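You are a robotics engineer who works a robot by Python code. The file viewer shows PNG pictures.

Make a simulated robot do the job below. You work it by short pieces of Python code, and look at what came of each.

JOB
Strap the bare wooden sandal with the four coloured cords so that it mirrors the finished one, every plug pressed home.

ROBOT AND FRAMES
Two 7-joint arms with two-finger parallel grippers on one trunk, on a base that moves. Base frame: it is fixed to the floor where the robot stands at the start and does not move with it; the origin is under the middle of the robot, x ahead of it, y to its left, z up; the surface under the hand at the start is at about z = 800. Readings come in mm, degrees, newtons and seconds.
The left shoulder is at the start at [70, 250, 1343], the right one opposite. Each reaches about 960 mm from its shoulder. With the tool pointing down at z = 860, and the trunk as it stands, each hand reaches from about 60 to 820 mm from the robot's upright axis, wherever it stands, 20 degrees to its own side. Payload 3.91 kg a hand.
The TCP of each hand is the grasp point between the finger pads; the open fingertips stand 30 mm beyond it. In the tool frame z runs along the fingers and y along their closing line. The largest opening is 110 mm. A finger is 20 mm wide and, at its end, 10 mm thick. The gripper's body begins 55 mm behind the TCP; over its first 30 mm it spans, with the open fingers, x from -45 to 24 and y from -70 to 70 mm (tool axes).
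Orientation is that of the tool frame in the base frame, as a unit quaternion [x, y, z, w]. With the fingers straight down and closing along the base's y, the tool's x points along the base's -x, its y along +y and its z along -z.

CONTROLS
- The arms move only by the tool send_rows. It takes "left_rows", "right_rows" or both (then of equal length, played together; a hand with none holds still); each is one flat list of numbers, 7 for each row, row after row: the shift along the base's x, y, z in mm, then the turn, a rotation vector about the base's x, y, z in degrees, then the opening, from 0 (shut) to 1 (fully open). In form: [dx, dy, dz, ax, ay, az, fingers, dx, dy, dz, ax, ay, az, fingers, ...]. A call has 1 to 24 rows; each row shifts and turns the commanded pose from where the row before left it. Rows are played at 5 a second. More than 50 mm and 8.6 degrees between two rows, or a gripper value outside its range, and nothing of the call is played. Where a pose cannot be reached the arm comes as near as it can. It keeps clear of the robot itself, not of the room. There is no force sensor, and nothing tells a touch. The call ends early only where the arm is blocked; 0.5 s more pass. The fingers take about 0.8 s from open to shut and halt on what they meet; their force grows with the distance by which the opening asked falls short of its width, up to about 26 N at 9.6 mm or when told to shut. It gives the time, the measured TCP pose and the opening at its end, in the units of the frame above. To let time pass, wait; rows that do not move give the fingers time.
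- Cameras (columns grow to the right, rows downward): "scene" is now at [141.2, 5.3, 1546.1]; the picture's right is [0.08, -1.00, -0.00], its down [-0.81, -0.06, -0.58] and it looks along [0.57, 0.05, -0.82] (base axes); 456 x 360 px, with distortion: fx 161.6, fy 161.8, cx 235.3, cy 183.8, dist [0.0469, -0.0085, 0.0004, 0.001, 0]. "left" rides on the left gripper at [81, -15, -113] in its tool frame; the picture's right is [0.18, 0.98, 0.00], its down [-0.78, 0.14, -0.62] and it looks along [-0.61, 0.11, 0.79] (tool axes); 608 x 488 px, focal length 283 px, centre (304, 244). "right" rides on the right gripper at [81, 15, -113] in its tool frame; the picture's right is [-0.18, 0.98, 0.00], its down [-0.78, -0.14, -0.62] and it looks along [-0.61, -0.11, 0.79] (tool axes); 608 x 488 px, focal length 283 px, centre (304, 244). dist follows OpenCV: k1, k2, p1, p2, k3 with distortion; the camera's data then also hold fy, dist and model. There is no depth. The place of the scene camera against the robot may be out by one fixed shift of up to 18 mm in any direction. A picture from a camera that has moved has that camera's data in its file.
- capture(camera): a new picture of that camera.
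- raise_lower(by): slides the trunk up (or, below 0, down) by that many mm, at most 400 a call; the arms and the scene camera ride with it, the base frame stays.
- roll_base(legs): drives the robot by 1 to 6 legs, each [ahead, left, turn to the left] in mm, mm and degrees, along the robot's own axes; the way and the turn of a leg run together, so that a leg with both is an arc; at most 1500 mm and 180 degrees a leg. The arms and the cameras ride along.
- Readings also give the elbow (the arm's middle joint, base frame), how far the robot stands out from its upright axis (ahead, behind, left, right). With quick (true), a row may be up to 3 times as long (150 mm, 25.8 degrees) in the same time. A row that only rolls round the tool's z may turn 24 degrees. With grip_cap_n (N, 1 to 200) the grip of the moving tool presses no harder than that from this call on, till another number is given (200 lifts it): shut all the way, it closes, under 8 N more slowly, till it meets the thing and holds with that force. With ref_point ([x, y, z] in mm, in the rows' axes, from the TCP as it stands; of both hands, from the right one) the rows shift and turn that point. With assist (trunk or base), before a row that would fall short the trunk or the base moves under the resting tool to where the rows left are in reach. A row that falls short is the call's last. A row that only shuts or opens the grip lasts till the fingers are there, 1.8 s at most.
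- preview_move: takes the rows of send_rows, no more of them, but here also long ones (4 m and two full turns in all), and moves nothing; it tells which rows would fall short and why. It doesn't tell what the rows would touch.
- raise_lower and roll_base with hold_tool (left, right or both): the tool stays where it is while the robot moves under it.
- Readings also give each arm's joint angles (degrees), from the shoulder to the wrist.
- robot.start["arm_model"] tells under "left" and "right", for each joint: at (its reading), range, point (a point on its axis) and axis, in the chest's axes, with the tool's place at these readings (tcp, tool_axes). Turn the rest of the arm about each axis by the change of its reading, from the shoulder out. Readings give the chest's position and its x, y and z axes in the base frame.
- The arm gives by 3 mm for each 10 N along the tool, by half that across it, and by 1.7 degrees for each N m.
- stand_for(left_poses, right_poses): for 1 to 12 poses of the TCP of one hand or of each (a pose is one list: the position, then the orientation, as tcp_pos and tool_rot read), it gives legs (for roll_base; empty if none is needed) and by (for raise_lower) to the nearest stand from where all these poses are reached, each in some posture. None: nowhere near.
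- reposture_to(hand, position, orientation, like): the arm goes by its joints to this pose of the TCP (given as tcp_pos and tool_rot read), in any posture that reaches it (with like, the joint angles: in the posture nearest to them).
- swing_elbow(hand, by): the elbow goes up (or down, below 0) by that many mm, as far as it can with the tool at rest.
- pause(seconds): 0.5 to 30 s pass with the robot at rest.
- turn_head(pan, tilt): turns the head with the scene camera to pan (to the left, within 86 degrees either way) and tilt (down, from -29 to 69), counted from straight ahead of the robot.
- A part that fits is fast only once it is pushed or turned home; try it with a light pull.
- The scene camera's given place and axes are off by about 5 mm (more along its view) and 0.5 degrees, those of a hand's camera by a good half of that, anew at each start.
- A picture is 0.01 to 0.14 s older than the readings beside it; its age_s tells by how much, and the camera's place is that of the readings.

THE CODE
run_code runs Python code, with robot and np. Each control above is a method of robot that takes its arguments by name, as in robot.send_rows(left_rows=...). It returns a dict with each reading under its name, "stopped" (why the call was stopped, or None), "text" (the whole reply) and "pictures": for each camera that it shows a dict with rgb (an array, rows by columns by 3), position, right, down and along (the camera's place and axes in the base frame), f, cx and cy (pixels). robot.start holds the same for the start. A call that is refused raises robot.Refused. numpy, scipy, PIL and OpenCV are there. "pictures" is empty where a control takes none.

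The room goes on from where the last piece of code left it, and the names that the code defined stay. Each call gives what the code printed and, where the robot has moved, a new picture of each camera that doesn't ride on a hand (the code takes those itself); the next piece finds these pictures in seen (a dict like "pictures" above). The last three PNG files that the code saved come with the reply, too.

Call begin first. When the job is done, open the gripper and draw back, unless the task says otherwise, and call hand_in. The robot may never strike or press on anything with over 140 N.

Request:
begin()

```text
The code runs in /workdir/runs/start0.
t: 0.0
left_tcp_pos: [672.0, 166.1, 1023.6]
left_tool_rot: [0.0, 1.0, 0.0, -0.001]
left_gripper_width: 110.0
left_joint angles: [44.3, 10.2, -26.9, 79.8, 28.4, -115.4, 26.8]
left_elbow: [360.9, 309.1, 1071.8]
right_tcp_pos: [565.7, -315.5, 1152.2]
right_tool_rot: [0.0, 1.0, 0.0, 0.0]
right_gripper_width: 110.1
right_joint angles: [59.2, 50.9, -48.5, 106.2, -104.7, 110.4, -134.4]
right_elbow: [303.5, -552.9, 1220.3]
trunk travel left (down, up): [-778.0, 162.0]
robot x, y, heading: [2.5, -4.1, -0.0]
stands out: [729.0, 290.0, 388.0, 639.0]
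chest position: [5.8, 0.2, 1343.0]
chest axes: [[1.0, 0.0, -0.0041], [0.0, 1.0, 0.0009], [0.0041, -0.0009, 1.0]]
head pan, tilt: [4.5, 54.6]
at 0 s; pictures: scene
```

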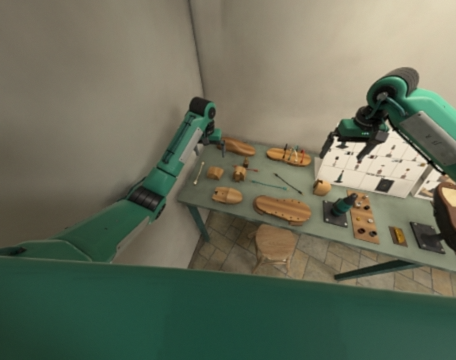

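```python
from PIL import Image
import cv2, json
print(robot.start.keys())
print({k:v for k,v in robot.start.items() if k not in('pictures','text')})
def save(p,name,s=1):
    im=Image.fromarray(p['rgb'])
    if s!=1: im=im.resize((int(im.width*s),int(im.height*s)),Image.LANCZOS)
    im.save(name)
for c in ['scene','left','right']:
    r=robot.capture(camera=c)
    p=r['pictures'][c]
    print(c,{k:v for k,v in p.items() if k!='rgb'})
    save(p,c+'.png',3 if c=='scene' else 2)
```

```text
dict_keys(['stopped', 'text', 't', 'left_tcp_pos', 'left_tool_rot', 'left_gripper_width', 'left_joint angles', 'left_elbow', 'right_tcp_pos', 'right_tool_rot', 'right_gripper_width', 'right_joint angles', 'right_elbow', 'trunk travel left (down, up)', 'robot x, y, heading', 'stands out', 'chest position', 'chest axes', 'head pan, tilt', 'pictures', 'arm_model'])
{'stopped': None, 't': 0.0, 'left_tcp_pos': [672.0, 166.1, 1023.6], 'left_tool_rot': [0.0, 1.0, 0.0, -0.001], 'left_gripper_width': 110.0, 'left_joint angles': [44.3, 10.2, -26.9, 79.8, 28.4, -115.4, 26.8], 'left_elbow': [360.9, 309.1, 1071.8], 'right_tcp_pos': [565.7, -315.5, 1152.2], 'right_tool_rot': [0.0, 1.0, 0.0, 0.0], 'right_gripper_width': 110.1, 'right_joint angles': [59.2, 50.9, -48.5, 106.2, -104.7, 110.4, -134.4], 'right_elbow': [303.5, -552.9, 1220.3], 'trunk travel left (down, up)': [-778.0, 162.0], 'robot x, y, heading': [2.5, -4.1, -0.0], 'stands out': [729.0, 290.0, 388.0, 639.0], 'chest position': [5.8, 0.2, 1343.0], 'chest axes': [[1.0, 0.0, -0.0041], [0.0, 1.0, 0.0009], [0.0041, -0.0009, 1.0]], 'head pan, tilt': [4.5, 54.6], 'arm_model': {'left': {'at': [44.33, 10.23, -26.91, 79.77, 28.35, -115.42, 26.77], 'range': [[-66.0, 170.0], [-23.0, 147.0], [-147.0, 147.0], [2.0, 144.0], [-164.0, 164.0], [-115.0, 115.0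], [-172.0, 172.0]], 'point': [[64.5, 175.6, 0.4], [64.5, 251.2, 0.4], [147.4, 272.4, -83.8], [354.6, 313.1, -268.7], [460.8, 270.0, -233.0], [662.9, 167.8, -123.5], [663.3, 167.7, -178.5]], 'axis': [[0.0, -1.0, 0.0009], [0.7124, 0.0006, 0.7018], [-0.6906, -0.177, 0.7012], [-0.2113, -0.8779, -0.4297], [-0.8033, 0.4064, -0.4354], [-0.4504, -0.8928, -0.0024], [-0.0071, 0.0009, 1.0]], 'slides': [False, False, False, False, False, False, False], 'tcp': [664.3, 167.6, -313.5], 'tool_axes': [[-1.0, 0.0, -0.0071], [0.0001, 1.0, -0.0009], [0.0071, -0.0009, -1.0]]}, 'right': {'at': [59.17, 50.86, -48.51, 106.18, -104.69, 110.41, -134.36], 'range': [[-66.0, 170.0], [-23.0, 147.0], [-147.0, 147.0], [2.0, 144.0], [-164.0, 164.0], [-115.0, 115.0], [-172.0, 172.0]], 'point': [[64.5, -173.2, 0.8], [64.5, -248.8, 0.8], [129.7, -341.9, -37.6], [298.6, -549.7, -121.9], [391.0, -482.6, -84.8], [555.2, -313.9, 3.9], [555.6, -313.9, -51.0]], 'axis': [[0.0, -1.0, 0.0009], [-0.5089, -0.0008, -0.8608], [0.5434, -0.7759, -0.3206], [-0.0611, -0.4174, 0.9067], [0.6527, 0.6705, 0.3527], [-0.715, 0.6991, -0.0059], [0.0072, -0.0012, -1.0]], 'slides': [False, False, False, False, False, False, False], 'tcp': [556.5, -314.1, -186.0], 'tool_axes': [[-1.0, -0.0001, -0.0072], [-0.0001, 1.0, -0.0012], [0.0072, -0.0012, -1.0]]}}}
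scene {'position': array([ 141.2,    5.3, 1546.1]), 'right': array([ 0.0787, -0.9969, -0.0012]), 'down': array([-0.8147, -0.0636, -0.5763]), 'along': array([ 0.5744,  0.0464, -0.8172]), 'f': 161.6, 'cx': 235.3, 'cy': 183.8, 'fy': 161.8, 'dist': array([ 0.0469, -0.0085,  0.0004,  0.001 ,  0.    ]), 'model': 'radial', 'age_s': 0.041}
left {'position': array([ 591.8,  150.6, 1137.6]), 'right': array([-0.1779,  0.9841,  0.    ]), 'down': array([0.7753, 0.1402, 0.6158]), 'along': array([ 0.606 ,  0.1096, -0.7879]), 'f': 283.3, 'cx': 304.0, 'cy': 244.0, 'age_s': 0.029}
right {'position': array([ 484.3, -301.3, 1262.4]), 'right': array([1.778e-01, 9.841e-01, 6.000e-04]), 'down': array([ 0.7762, -0.1406,  0.6147]), 'along': array([ 0.6049, -0.1089, -0.7888]), 'f': 283.3, 'cx': 304.0, 'cy': 244.0, 'age_s': 0.019}
at 0 s; pictures: scene.png, left.png, right.png
```

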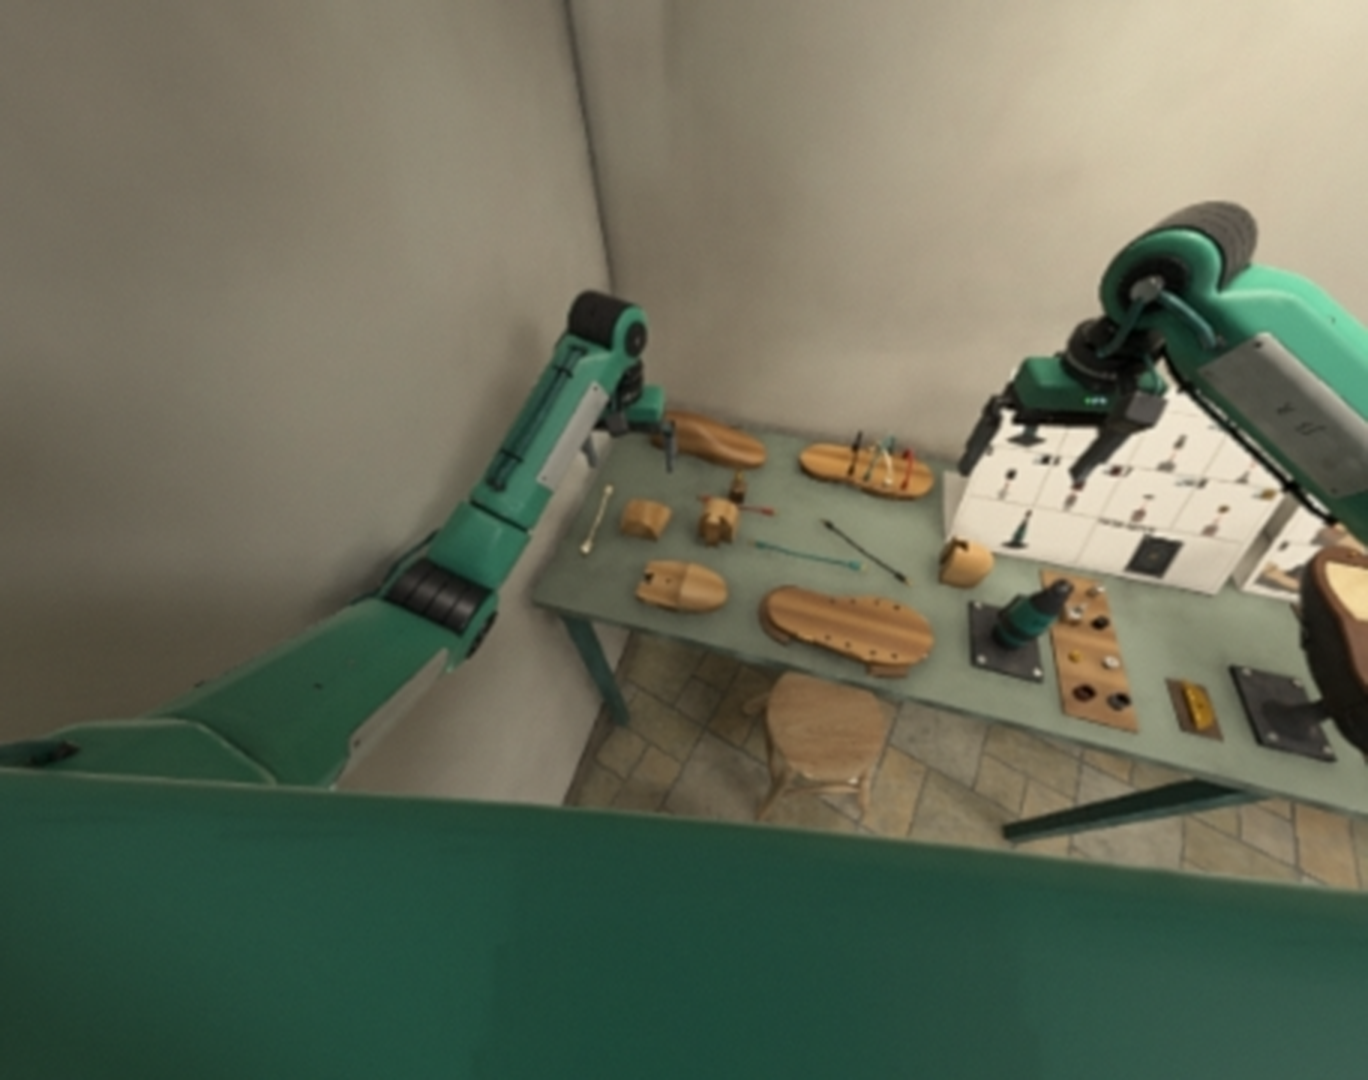

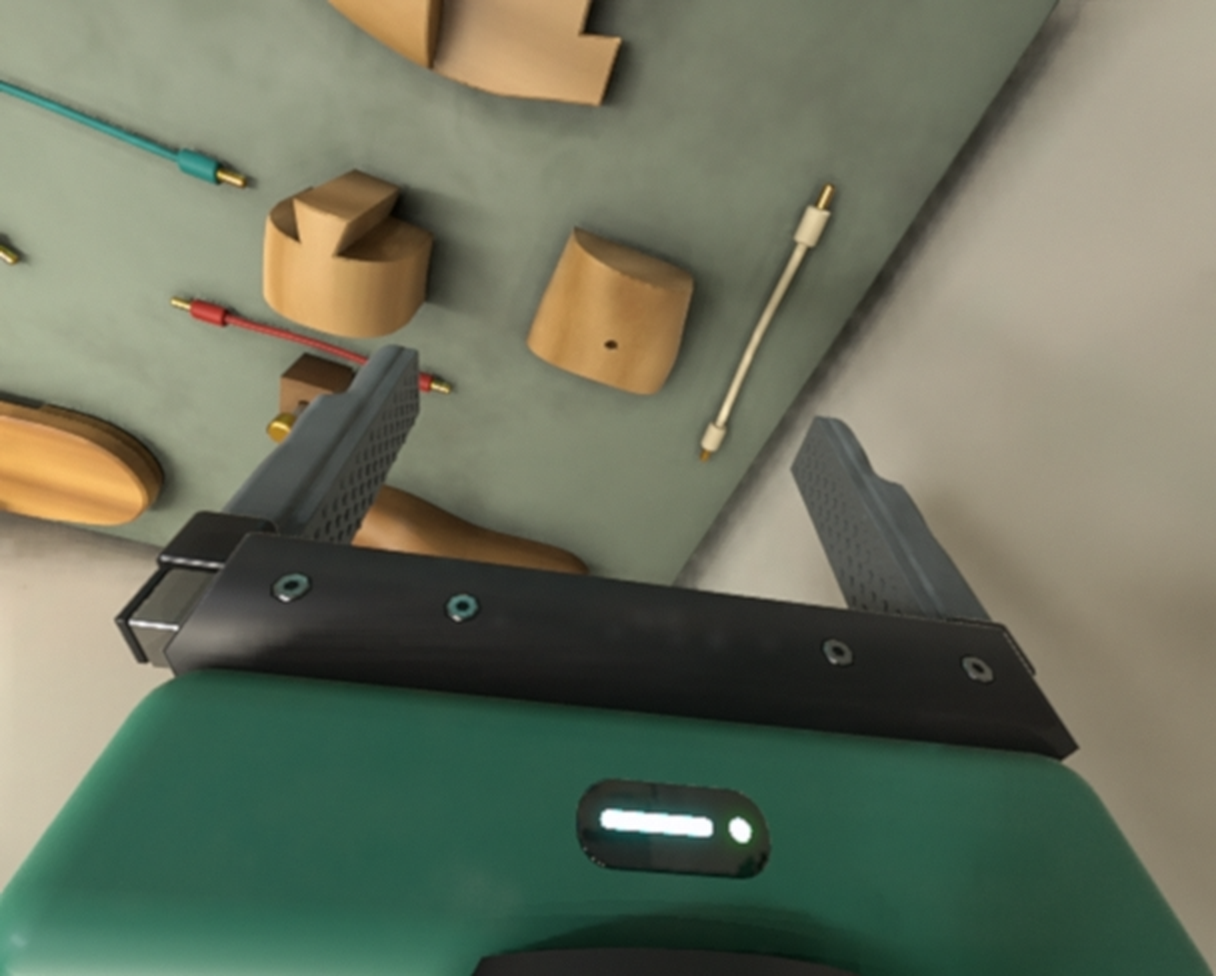

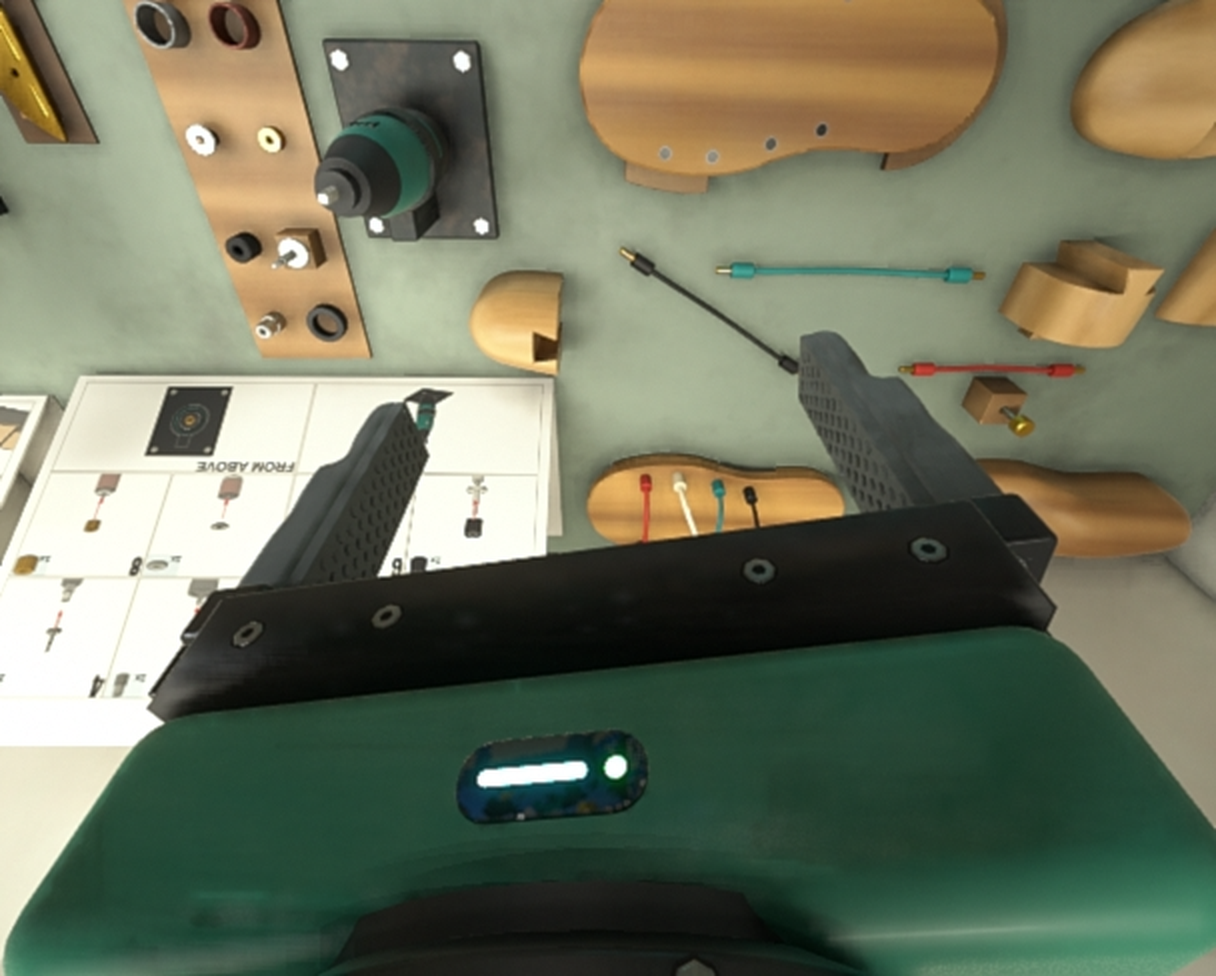

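```python
from scipy.spatial.transform import Rotation as Rot
import time
def cap(c):
    r=robot.capture(camera=c); p=r['pictures'][c]; p['r']={k:v for k,v in r.items() if k not in('pictures','text')}; return p
def ray(p,u,v):
    if 'dist' in p:
        K=np.array([[p['f'],0,p['cx']],[0,p['fy'],p['cy']],[0,0,1]])
        x,y=cv2.undistortPoints(np.array([[[u,v]]],float),K,np.array(p['dist'],float))[0,0]
    else: x,y=(u-p['cx'])/p['f'],(v-p['cy'])/p['f']
    d=np.array(p['along'])+x*np.array(p['right'])+y*np.array(p['down'])
    return np.array(p['position'],float),d/np.linalg.norm(d)
def onz(p,u,v,z):
    o,d=ray(p,u,v); return o+d*(z-o[2])/d[2]
def proj(p,X):
    X=np.array(X,float)-p['position']
    x=X@p['right'];y=X@p['down'];z=X@p['along']
    x=x/z;y=y/z
    if 'dist' in p:
        k=p['dist'];r2=x*x+y*y;s=1+k[0]*r2+k[1]*r2*r2
        x,y=x*s+2*k[2]*x*y+k[3]*(r2+2*x*x),y*s+k[2]*(r2+2*y*y)+2*k[3]*x*y
    return np.stack([p['cx']+p['f']*x,p['cy']+p.get('fy',p['f'])*y],-1)
def tri(obs):
    A=np.zeros((3,3));b=np.zeros(3)
    for p,u,v in obs:
        o,d=ray(p,u,v);M=np.eye(3)-np.outer(d,d);A+=M;b+=M@o
    X=np.linalg.solve(A,b)
    return X,[np.round(proj(p,X)-[u,v],1) for p,u,v in obs]
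np.set_printoptions(precision=1,suppress=True)
S0=cap('scene');L0=cap('left');R0=cap('right')
for n,(u,v) in dict(teal1=(718,270),teal2=(985,275),blk1=(622,250),blk2=(800,370),red1=(900,370),red2=(1085,370),fin_toe=(588,505),fin_heel=(845,505),toe=(580,70),heel=(1000,30)).items():
    print(n,onz(R0,u/2,v/2,803))
for n,(u,v) in dict(h1=(665,153),h2=(712,157),h3=(770,144),h4=(822,130)).items():
    print(n,onz(R0,u/2,v/2,830))
for n,(u,v) in dict(teal2=(248,182),red1=(172,301),red2=(452,388),w1=(830,186),w2=(704,460)).items():
    print(n,onz(L0,u/2,v/2,803))
print(tri([(R0,985/2,275/2),(L0,124,91)]))
print(tri([(R0,900/2,370/2),(L0,86,150.5)]))
print(tri([(R0,1085/2,370/2),(L0,226,194)]))
for n,(u,v) in dict(c1=(533,600),c2=(1368,812),c3=(620,405),toe=(934,635),heel=(762,610),ft=(934,480),fh=(800,458),stool=(825,730)).items():
    print(n,onz(S0,u/3,v/3,800))
```

```text
teal1 [ 637.  -240.2  803. ]
teal2 [678.7 -31.5 803. ]
blk1 [ 608.6 -312.5  803. ]
blk2 [ 736.6 -174.1  803. ]
red1 [752.4 -87.  803. ]
red2 [781.6  74.1 803. ]
fin_toe [ 855.2 -389.5  803. ]
fin_heel [ 903.4 -123.2  803. ]
toe [ 493.  -321.2  803. ]
heel [520.2 -56.2 803. ]
h1 [ 545.8 -273.8  830. ]
h2 [ 553.7 -243.3  830. ]
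h3 [ 553.  -205.3  830. ]
h4 [ 551.  -172.1  830. ]
teal2 [681.5 -26.  803. ]
red1 [756.2 -83.7 803. ]
red2 [785.2  81.2 803. ]
w1 [628.7 276.6 803. ]
w2 [811.6 260.8 803. ]
(array([681.9, -28.4, 797.9]), [array([-0.1,  0.6]), array([ 0.1, -0.9])])
(array([756.1, -85.3, 799.8]), [array([-0. ,  0.9]), array([ 0.1, -1.3])])
(array([787.4,  80. , 796.4]), [array([0. , 0.7]), array([ 0.2, -1. ])])
c1 [538.4 341.4 800. ]
c2 [ 318.7 -846.2  800. ]
c3 [1073.9  284.9  800. ]
toe [ 526.1 -343.1  800. ]
heel [549.5 -59.  800. ]
ft [ 882.9 -409.3  800. ]
fh [ 928.4 -136.3  800. ]
stool [ 356.6 -153.9  800. ]
at 0 s; pictures: none, as the robot has not moved
```

```python
ST={k:v for k,v in robot.start.items() if k not in('pictures','text')}
GR={'left':1.0,'right':1.0}
def upd(r):
    for k,v in r.items():
        if k not in('pictures','text'): ST[k]=v
    return r
def pos(h): return np.array(ST[h+'_tcp_pos'],float)
def rot(h): return Rot.from_quat(ST[h+'_tool_rot'])
DOWN=Rot.from_quat([0,1,0,0])
def Rz(a): return Rot.from_euler('z',a,degrees=True)
def Ry(a): return Rot.from_euler('y',a,degrees=True)
def Rx(a): return Rot.from_euler('x',a,degrees=True)
def mkrows(p0,r0,p1,r1,g,step=35,astep=7,nmin=1):
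    dp=np.array(p1,float)-p0; rv=(r1*r0.inv()).as_rotvec(degrees=True)
    n=int(max(nmin,np.ceil(np.linalg.norm(dp)/step),np.ceil(np.linalg.norm(rv)/astep)))
    return [list(dp/n)+list(rv/n)+[g] for i in range(n)]
def flat(rows): return [float(x) for r in rows for x in r]
def send(h,rows,**kw):
    r=None
    for i in range(0,len(rows),24):
        r=upd(robot.send_rows(**{h+'_rows':flat(rows[i:i+24])},**kw))
        if r['stopped']: print('STOPPED',r['stopped'],r['text']); break
    return r
def go(h,p=None,r=None,g=None,step=35,astep=7,v=True,**kw):
    if g is not None: GR[h]=g
    p=pos(h) if p is None else np.array(p,float); r=rot(h) if r is None else r
    res=send(h,mkrows(pos(h),rot(h),p,r,GR[h],step,astep),**kw)
    if v: print(h,'at',pos(h),'err',pos(h)-p,'rot err',(rot(h)*r.inv()).as_rotvec(degrees=True),'w',ST[h+'_gripper_width'],'t',ST['t'])
    return res
def prev(h,wps):
    p0,r0=pos(h),rot(h);rows=[]
    for p,r in wps:
        rows.append(list(np.array(p,float)-p0)+list((r*r0.inv()).as_rotvec(degrees=True))+[GR[h]]);p0=np.array(p,float);r0=r
    t=robot.preview_move(**{h+'_rows':flat(rows)})
    return t['text']
print(prev('right',[([600,-250,1100],DOWN),([780,-250,1020],DOWN)]))
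r=go('right',[620,-250,1100],DOWN); print(r['text'])
R1=cap('right');save(R1,'a.png',2)
r=go('right',[790,-250,1020],DOWN); print(r['text'])
R2=cap('right');save(R2,'b.png',2)
```

```text
every row is in reach
right at [ 619.7 -249.  1099.2] err [-0.3  1.  -0.8] rot err [0. 0. 0.] w 110.1 t 1.7
t: 1.7
left_tcp_pos: [672.2, 166.4, 1023.6]
left_tool_rot: [0.0, 1.0, 0.0, -0.001]
left_gripper_width: 110.0
left_joint angles: [44.4, 10.2, -26.9, 79.8, 28.4, -115.6, 26.8]
left_elbow: [360.9, 309.1, 1071.8]
right_tcp_pos: [619.7, -249.0, 1099.2]
right_tool_rot: [0.0, 1.0, 0.0, 0.0]
right_gripper_width: 110.1
right_joint angles: [67.1, 42.5, -64.8, 95.7, -106.0, 100.3, -132.0]
right_elbow: [357.4, -507.8, 1230.1]
right joints allow a turn about the tool's z of: [310.0, -40.0]
trunk travel left (down, up): [-778.0, 162.0]
robot x, y, heading: [2.5, -4.1, -0.0]
stands out: [729.0, 290.0, 388.0, 592.0]
chest position: [6.3, 0.5, 1342.6]
chest axes: [[1.0, 0.0001, -0.0044], [-0.0001, 1.0, 0.0006], [0.0044, -0.0006, 1.0]]
head pan, tilt: [4.5, 54.6]
right at [ 789.8 -250.9 1021.6] err [-0.2 -0.9  1.6] rot err [0.  0.1 0. ] w 110.1 t 3.5
t: 3.5
left_tcp_pos: [671.6, 166.2, 1024.1]
left_tool_rot: [0.0, 1.0, 0.0, -0.001]
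left_gripper_width: 110.0
left_joint angles: [44.3, 10.3, -26.9, 80.0, 28.4, -115.7, 26.9]
left_elbow: [360.9, 309.1, 1071.8]
right_tcp_pos: [789.8, -250.9, 1021.6]
right_tool_rot: [0.0, 1.0, 0.0, -0.001]
right_gripper_width: 110.1
right_joint angles: [72.6, 20.6, -69.8, 45.4, -111.2, 88.0, -157.8]
right_elbow: [436.7, -375.0, 1237.1]
right joints allow a turn about the tool's z of: [340.0, -10.0]
trunk travel left (down, up): [-778.0, 162.0]
robot x, y, heading: [2.5, -4.1, -0.0]
stands out: [841.0, 290.0, 388.0, 454.0]
chest position: [6.2, -0.5, 1341.6]
chest axes: [[1.0, -0.0001, -0.0045], [0.0001, 1.0, 0.0006], [0.0045, -0.0006, 1.0]]
head pan, tilt: [4.5, 54.6]
at 4 s; pictures: scene, a.png, b.png
```

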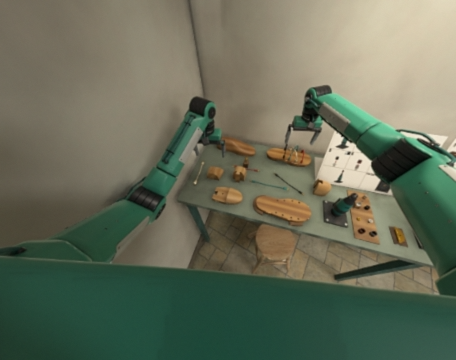

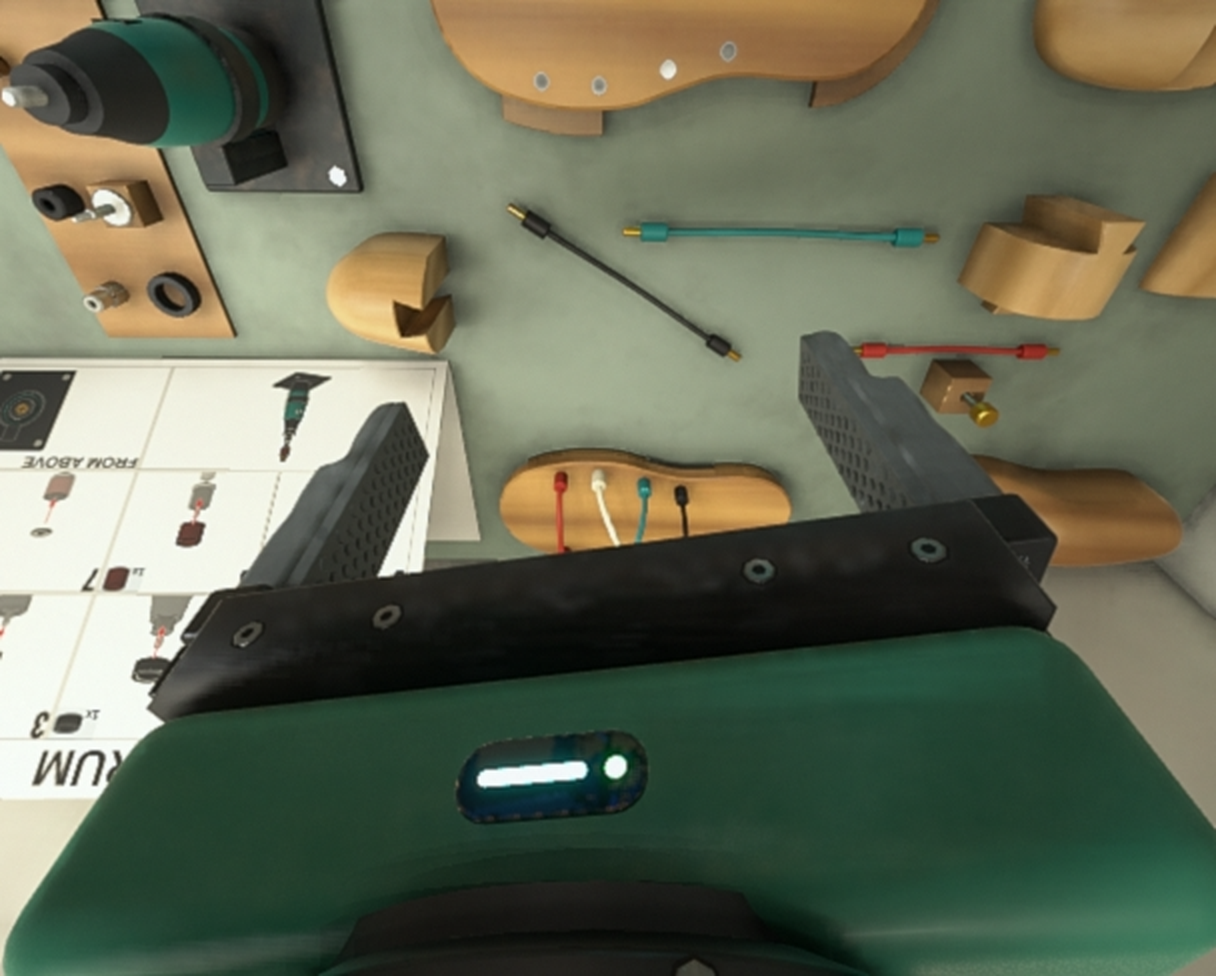

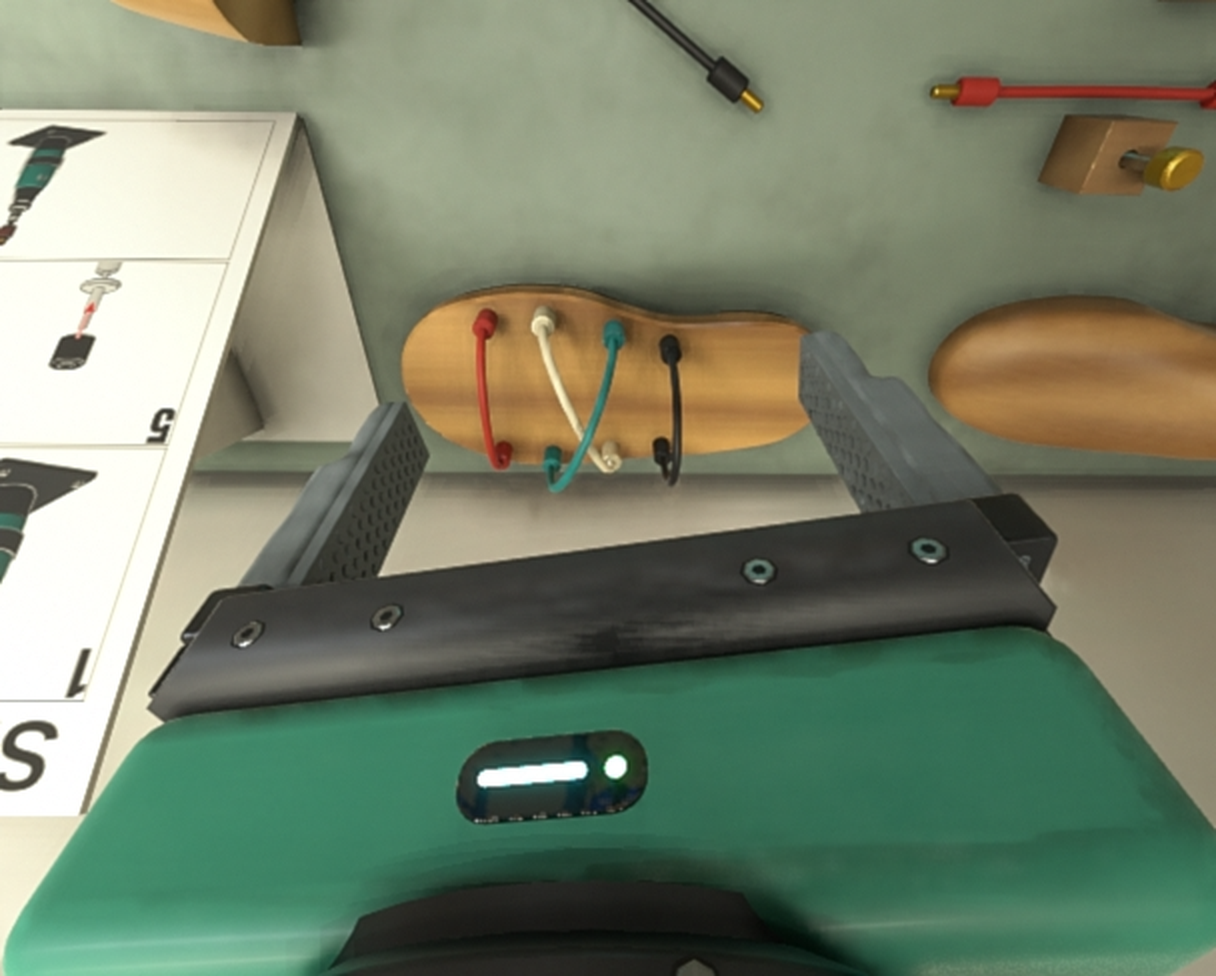

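```python
def crop(p,box,name,s=4,grid=0):
    im=Image.fromarray(p['rgb']).crop(box); im=im.resize((int(im.width*s),int(im.height*s)),Image.BICUBIC)
    if grid:
        from PIL import ImageDraw
        d=ImageDraw.Draw(im)
        for u in range((box[0]//grid+1)*grid,box[2],grid):
            d.line([((u+.5-box[0])*s,0),((u+.5-box[0])*s,8)],fill=(255,0,0)); d.text(((u+.5-box[0])*s+2,8),str(u),fill=(255,255,0))
        for v in range((box[1]//grid+1)*grid,box[3],grid):
            d.line([(0,(v+.5-box[1])*s),(8,(v+.5-box[1])*s)],fill=(255,0,0)); d.text((10,(v+.5-box[1])*s-4),str(v),fill=(255,255,0))
    im.save(name)
print(prev('right',[([850,-270,980],DOWN)]))
print(prev('right',[([820,-270,960],DOWN)]))
r=go('right',[830,-270,975],DOWN)
R3=cap('right');crop(R3,(150,50,480,290),'a.png',4)
```

```text
right hand would fall short: row 1 (row 1: joint 7 at its end (1 is at the shoulder); short by 33.0 mm and 0.0 degrees; no clear posture reaches the last pose from here; it does with the base 100.0 mm ahead and 0.0 to the left; it does with the tool turned by [0.0, -30.0, 0.0] degrees about the base axes; with assist the robot looks for a place from which the rows are in reach)
right hand would fall short: row 1 (row 1: joint 7 at its end (1 is at the shoulder); short by 9.0 mm and 0.0 degrees; the last pose is in reach with the trunk moved by -50.0 mm; with assist the robot looks for a place from which the rows are in reach)
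right at [ 824.1 -266.1  982.8] err [-5.9  3.9  7.8] rot err [-0.1 -0.2 -0.2] w 110.1 t 4.8
at 5 s; pictures: scene, a.png
```

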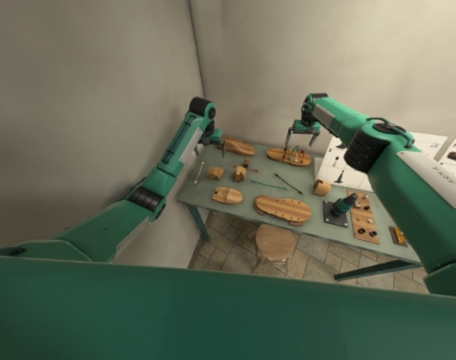

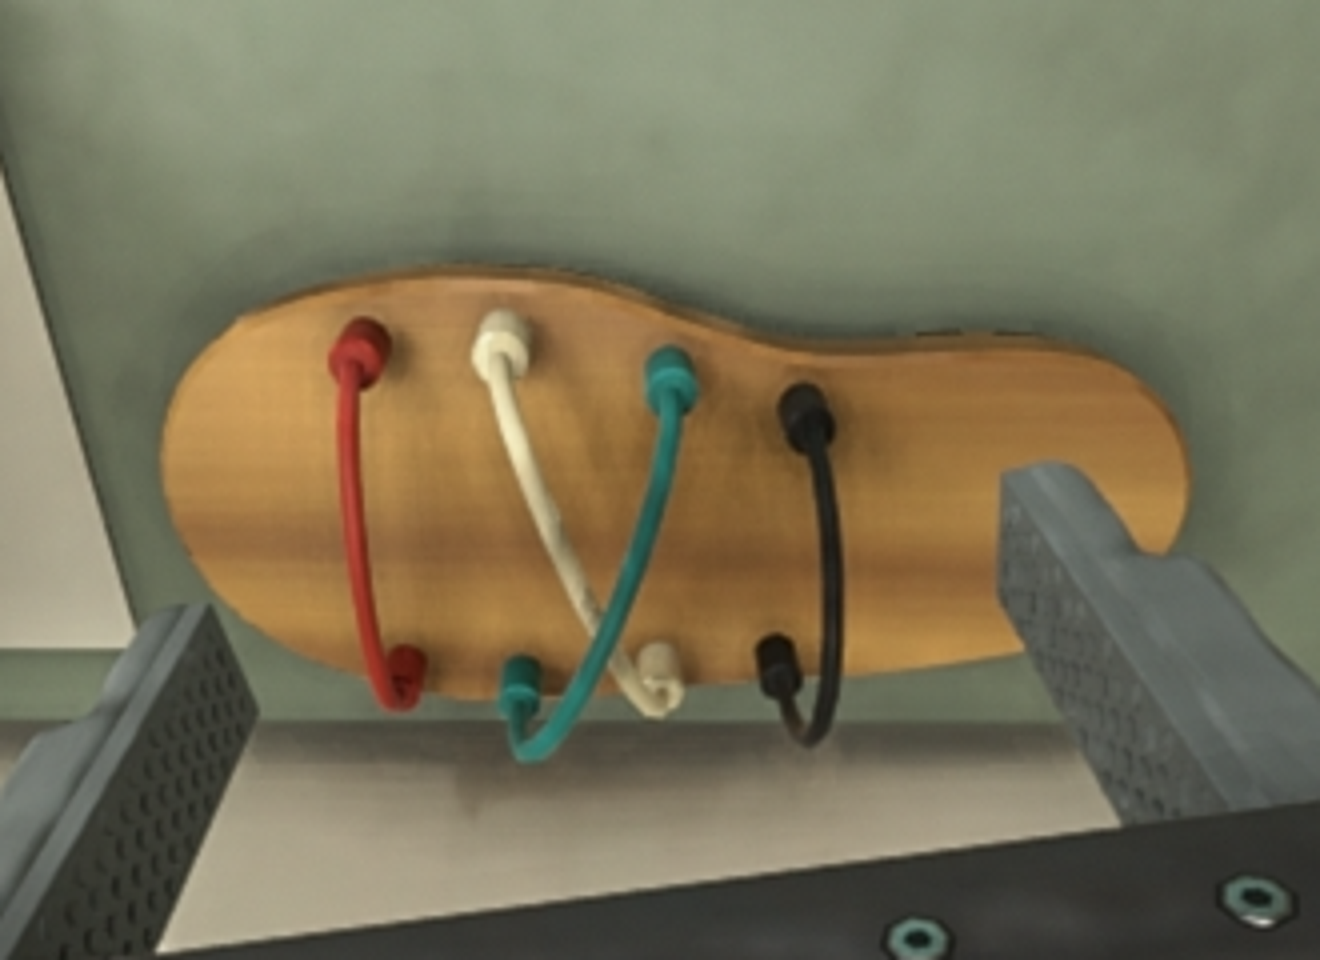

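```python
go('right',[760,-250,1030],DOWN)
go('right',[620,-200,1000],DOWN)
R4=cap('right');save(R4,'a.png',2)
go('right',[480,-200,1000],DOWN)
R5=cap('right');save(R5,'b.png',2)
go('right',[490,-220,920],DOWN)
R6=cap('right');save(R6,'c.png',2)
```

```text
right at [ 755.9 -249.8 1029.6] err [-4.1  0.2 -0.4] rot err [-0.2 -0.3 -0.2] w 110.1 t 5.9
right at [ 621.  -200.3 1000.9] err [ 1.  -0.3  0.9] rot err [0.3 0.1 0.2] w 110.1 t 7.4
right at [ 480.  -198.6  998. ] err [ 0.   1.4 -2. ] rot err [-0.1 -0.1  0.3] w 110.1 t 8.8
right at [ 490.5 -219.8  920.6] err [0.5 0.2 0.6] rot err [ 0.   0.3 -0.1] w 110.1 t 9.7
at 10 s; pictures: scene, a.png, b.png, c.png
```

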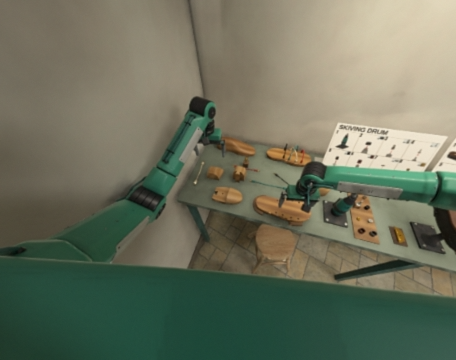

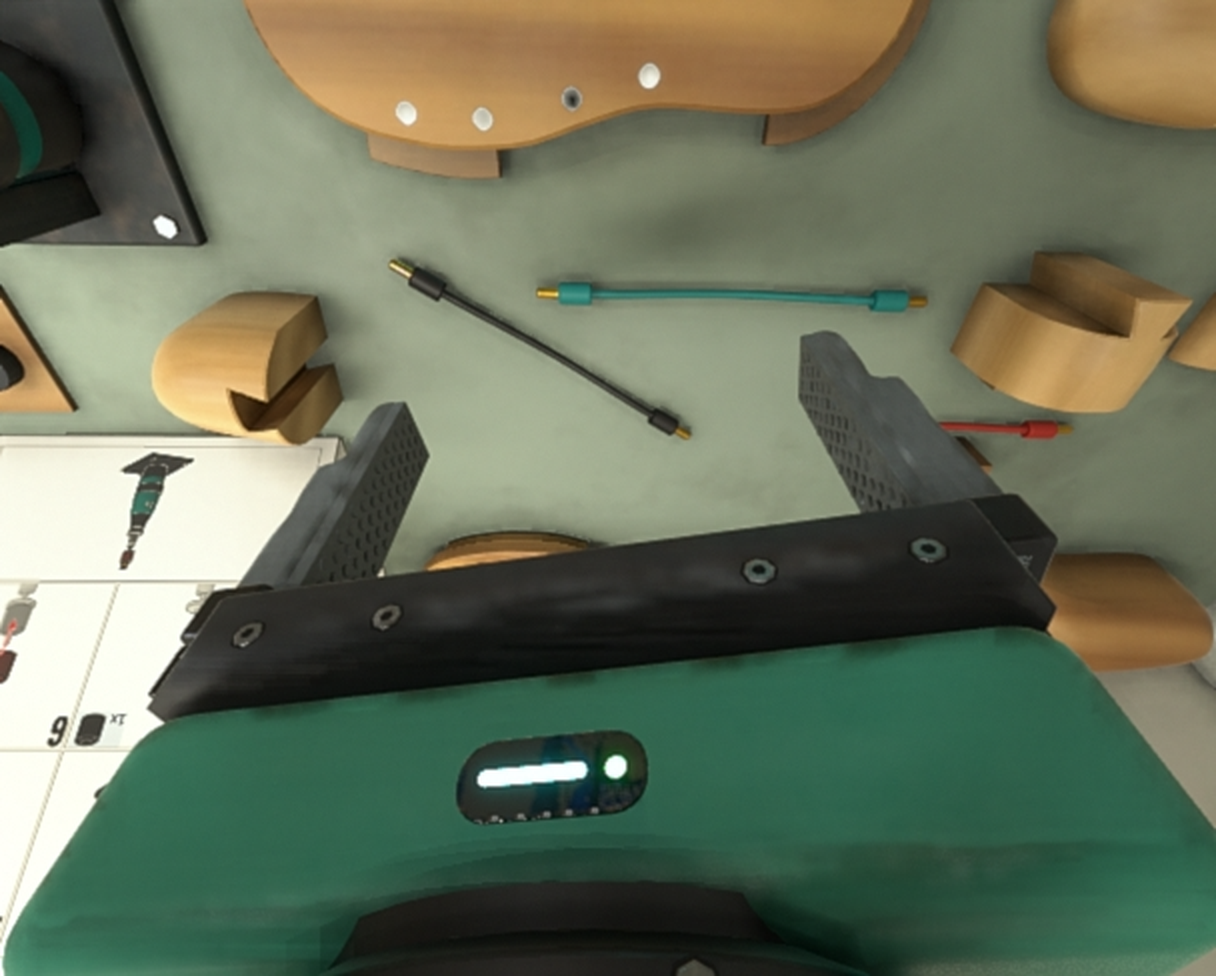

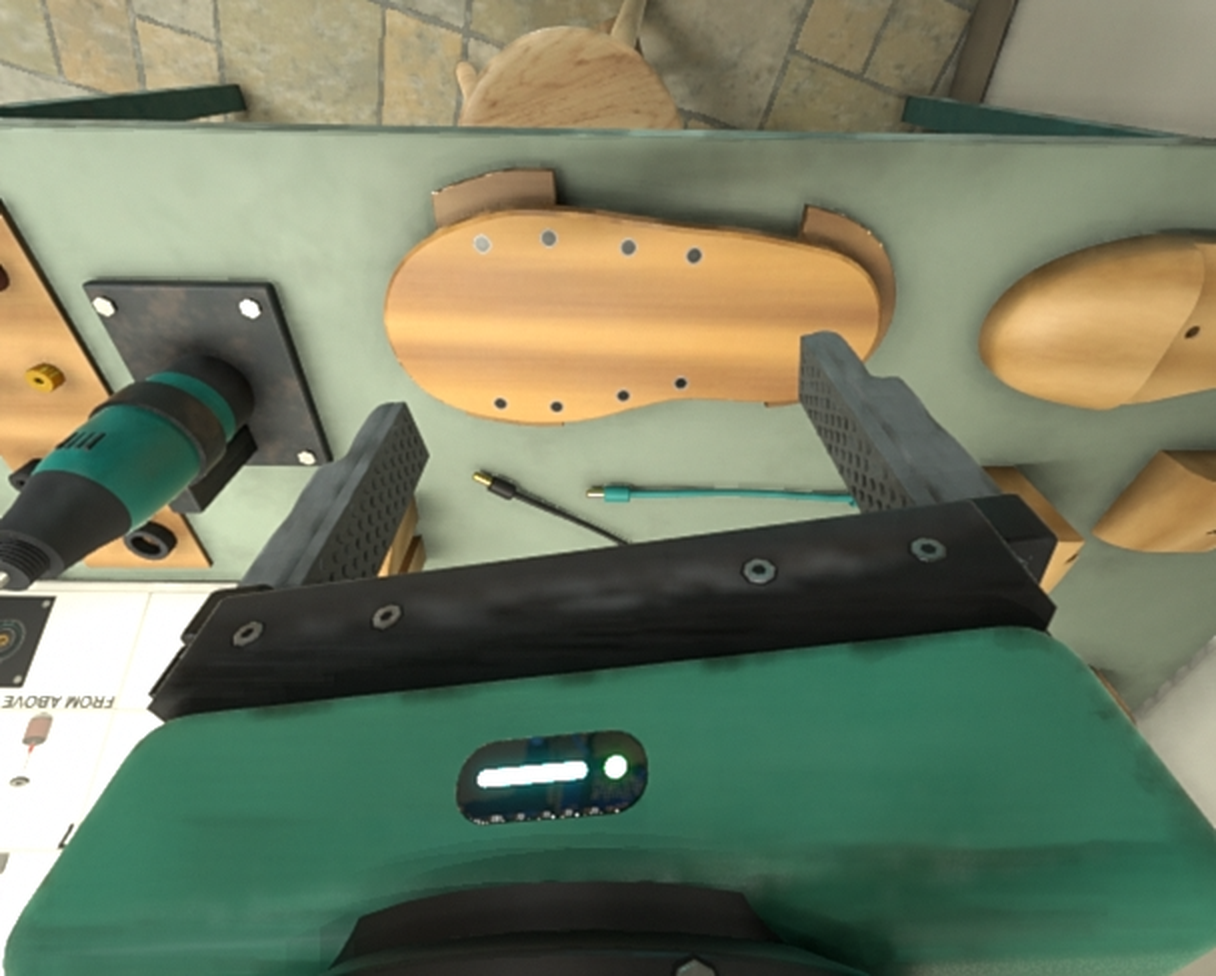

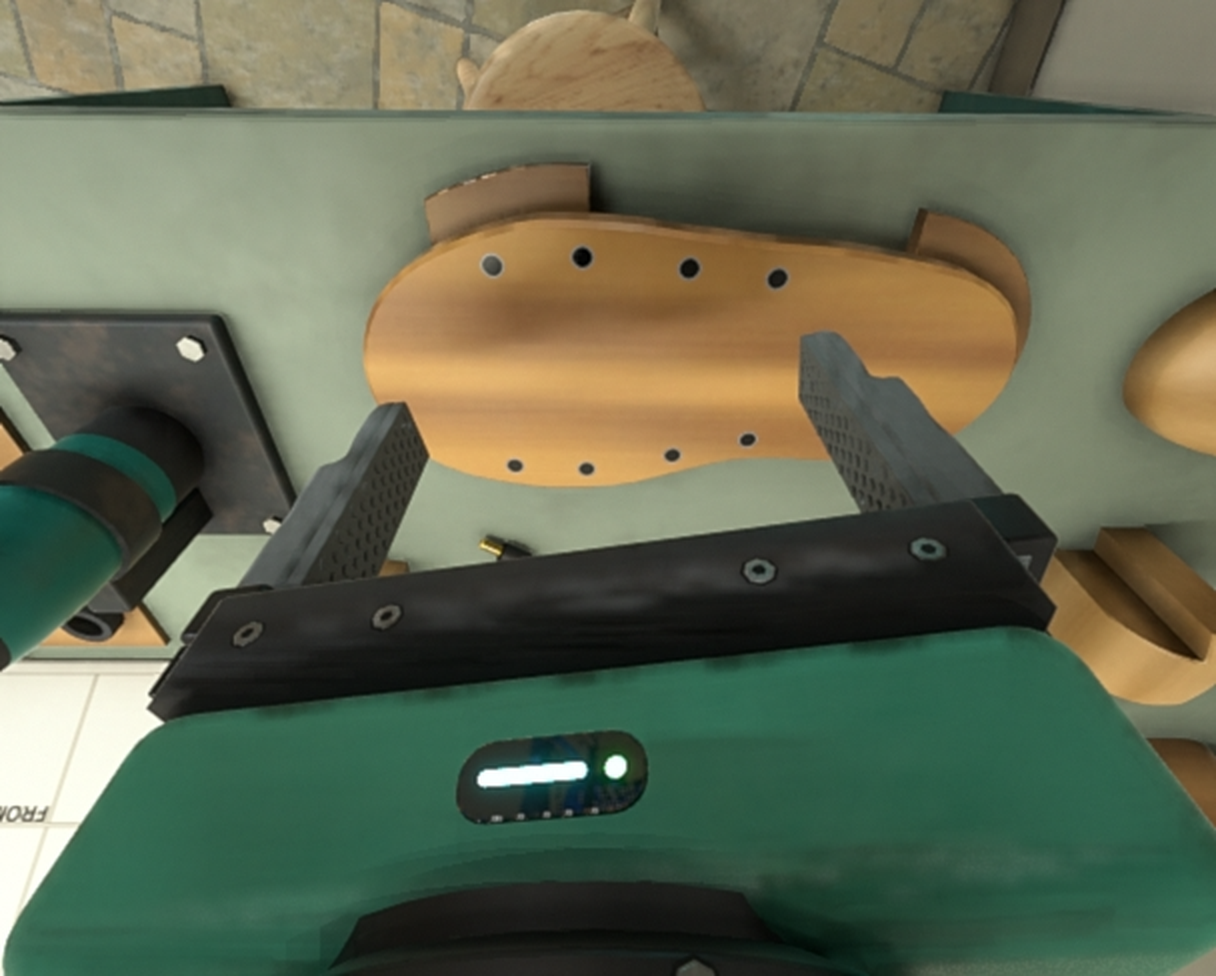

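```python
go('right',[500,-200,980],DOWN)
def blob(p,u,v,rad):
    im=p['rgb'].astype(float)
    for it in range(3):
        u0,v0=int(round(u)),int(round(v));R=int(np.ceil(rad*1.7+2))
        if u0-R<0 or v0-R<0 or u0+R>=im.shape[1] or v0+R>=im.shape[0]: return None
        w=im[v0-R:v0+R+1,u0-R:u0+R+1]
        c=w[...,0]-w[...,2]
        yy,xx=np.mgrid[v0-R:v0+R+1,u0-R:u0+R+1]
        rr=np.hypot(xx-u,yy-v)
        bg=np.median(c[(rr>rad*1.25+1)&(rr<rad*1.7+2)]); fg=np.percentile(c[rr<rad*0.8+.5],30)
        m=np.clip(((bg-c)/(bg-fg)-0.25)/0.5,0,1)*(rr<rad*1.25+1.2)
        u,v=(m*xx).sum()/m.sum(),(m*yy).sum()/m.sum()
    return u,v,np.sqrt(m.sum()/np.pi)
HN=['n1','n2','n3','n4','f1','f2','f3','f4']
g5=[(482,243),(549,238),(628,247),(694,256),(500,403),(557,407),(623,396),(681,383)]
g6=[(492,265),(582,257),(689,268),(777,278),(515,465),(586,468),(672,455),(748,440)]
g4=[None]*4+[(406,113),(483,119),(572,98),(649,76)]
g1=[None]*4+[(541,81),(599,85),(668,69),(728,50)]
H={}
for i,n in enumerate(HN):
    obs=[]
    for p,g,rad in((R5,g5,4),(R6,g6,5),(R4,g4,5.5),(R1,g1,4.5)):
        if g[i]:
            b=blob(p,g[i][0]/2,g[i][1]/2,rad);obs.append((p,b[0],b[1]))
            if p is R6: rr=b[2]
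    X,e=tri(obs);H[n]=X;print(n,X,e,rr)
print('drill tip',tri([(R0,323/2,198/2),(R1,8/2,97/2)]))
crop(R6,(220,100,420,260),'a.png',6,20)
crop(R4,(180,20,480,240),'b.png',4,20)
```

```text
right at [ 500.1 -200.6  981.3] err [ 0.1 -0.6  1.3] rot err [ 0.   0.2 -0.1] w 110.1 t 10.6
n1 [ 455.2 -250.6  847. ] [array([-0.,  0.]), array([ 0., -0.])] 5.977261355672091
n2 [ 461.7 -223.4  831.5] [array([-0.1,  0.3]), array([ 0.1, -0.4])] 5.910392679037024
n3 [ 473.7 -187.7  826.2] [array([-0.1,  0.3]), array([ 0.1, -0.5])] 5.877789712637322
n4 [ 483.5 -156.9  824.2] [array([-0.1,  0.3]), array([ 0.1, -0.4])] 5.779285802671771
f1 [ 546.4 -273.2  823.2] [array([0.1, 0.3]), array([-0.2, -0.3]), array([-0.3, -0.8]), array([0.2, 0.6])] 4.160007694247247
f2 [ 554.  -241.8  823.1] [array([0.1, 0.3]), array([-0.2, -0.3]), array([-0.3, -0.8]), array([0.2, 0.6])] 4.109422750784541
f3 [ 553.6 -202.8  823. ] [array([0.1, 0.3]), array([-0.1, -0.3]), array([-0.2, -0.7]), array([0.1, 0.5])] 4.155515771293697
f4 [ 551.6 -169.7  822.8] [array([0.1, 0.3]), array([-0. , -0.3]), array([-0.3, -0.8]), array([0.2, 0.6])] 4.454850129029296
drill tip (array([ 514.7, -439.3,  975.8]), [array([ 0. , -0.3]), array([0. , 0.4])])
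at 11 s; pictures: scene, a.png, b.png
```

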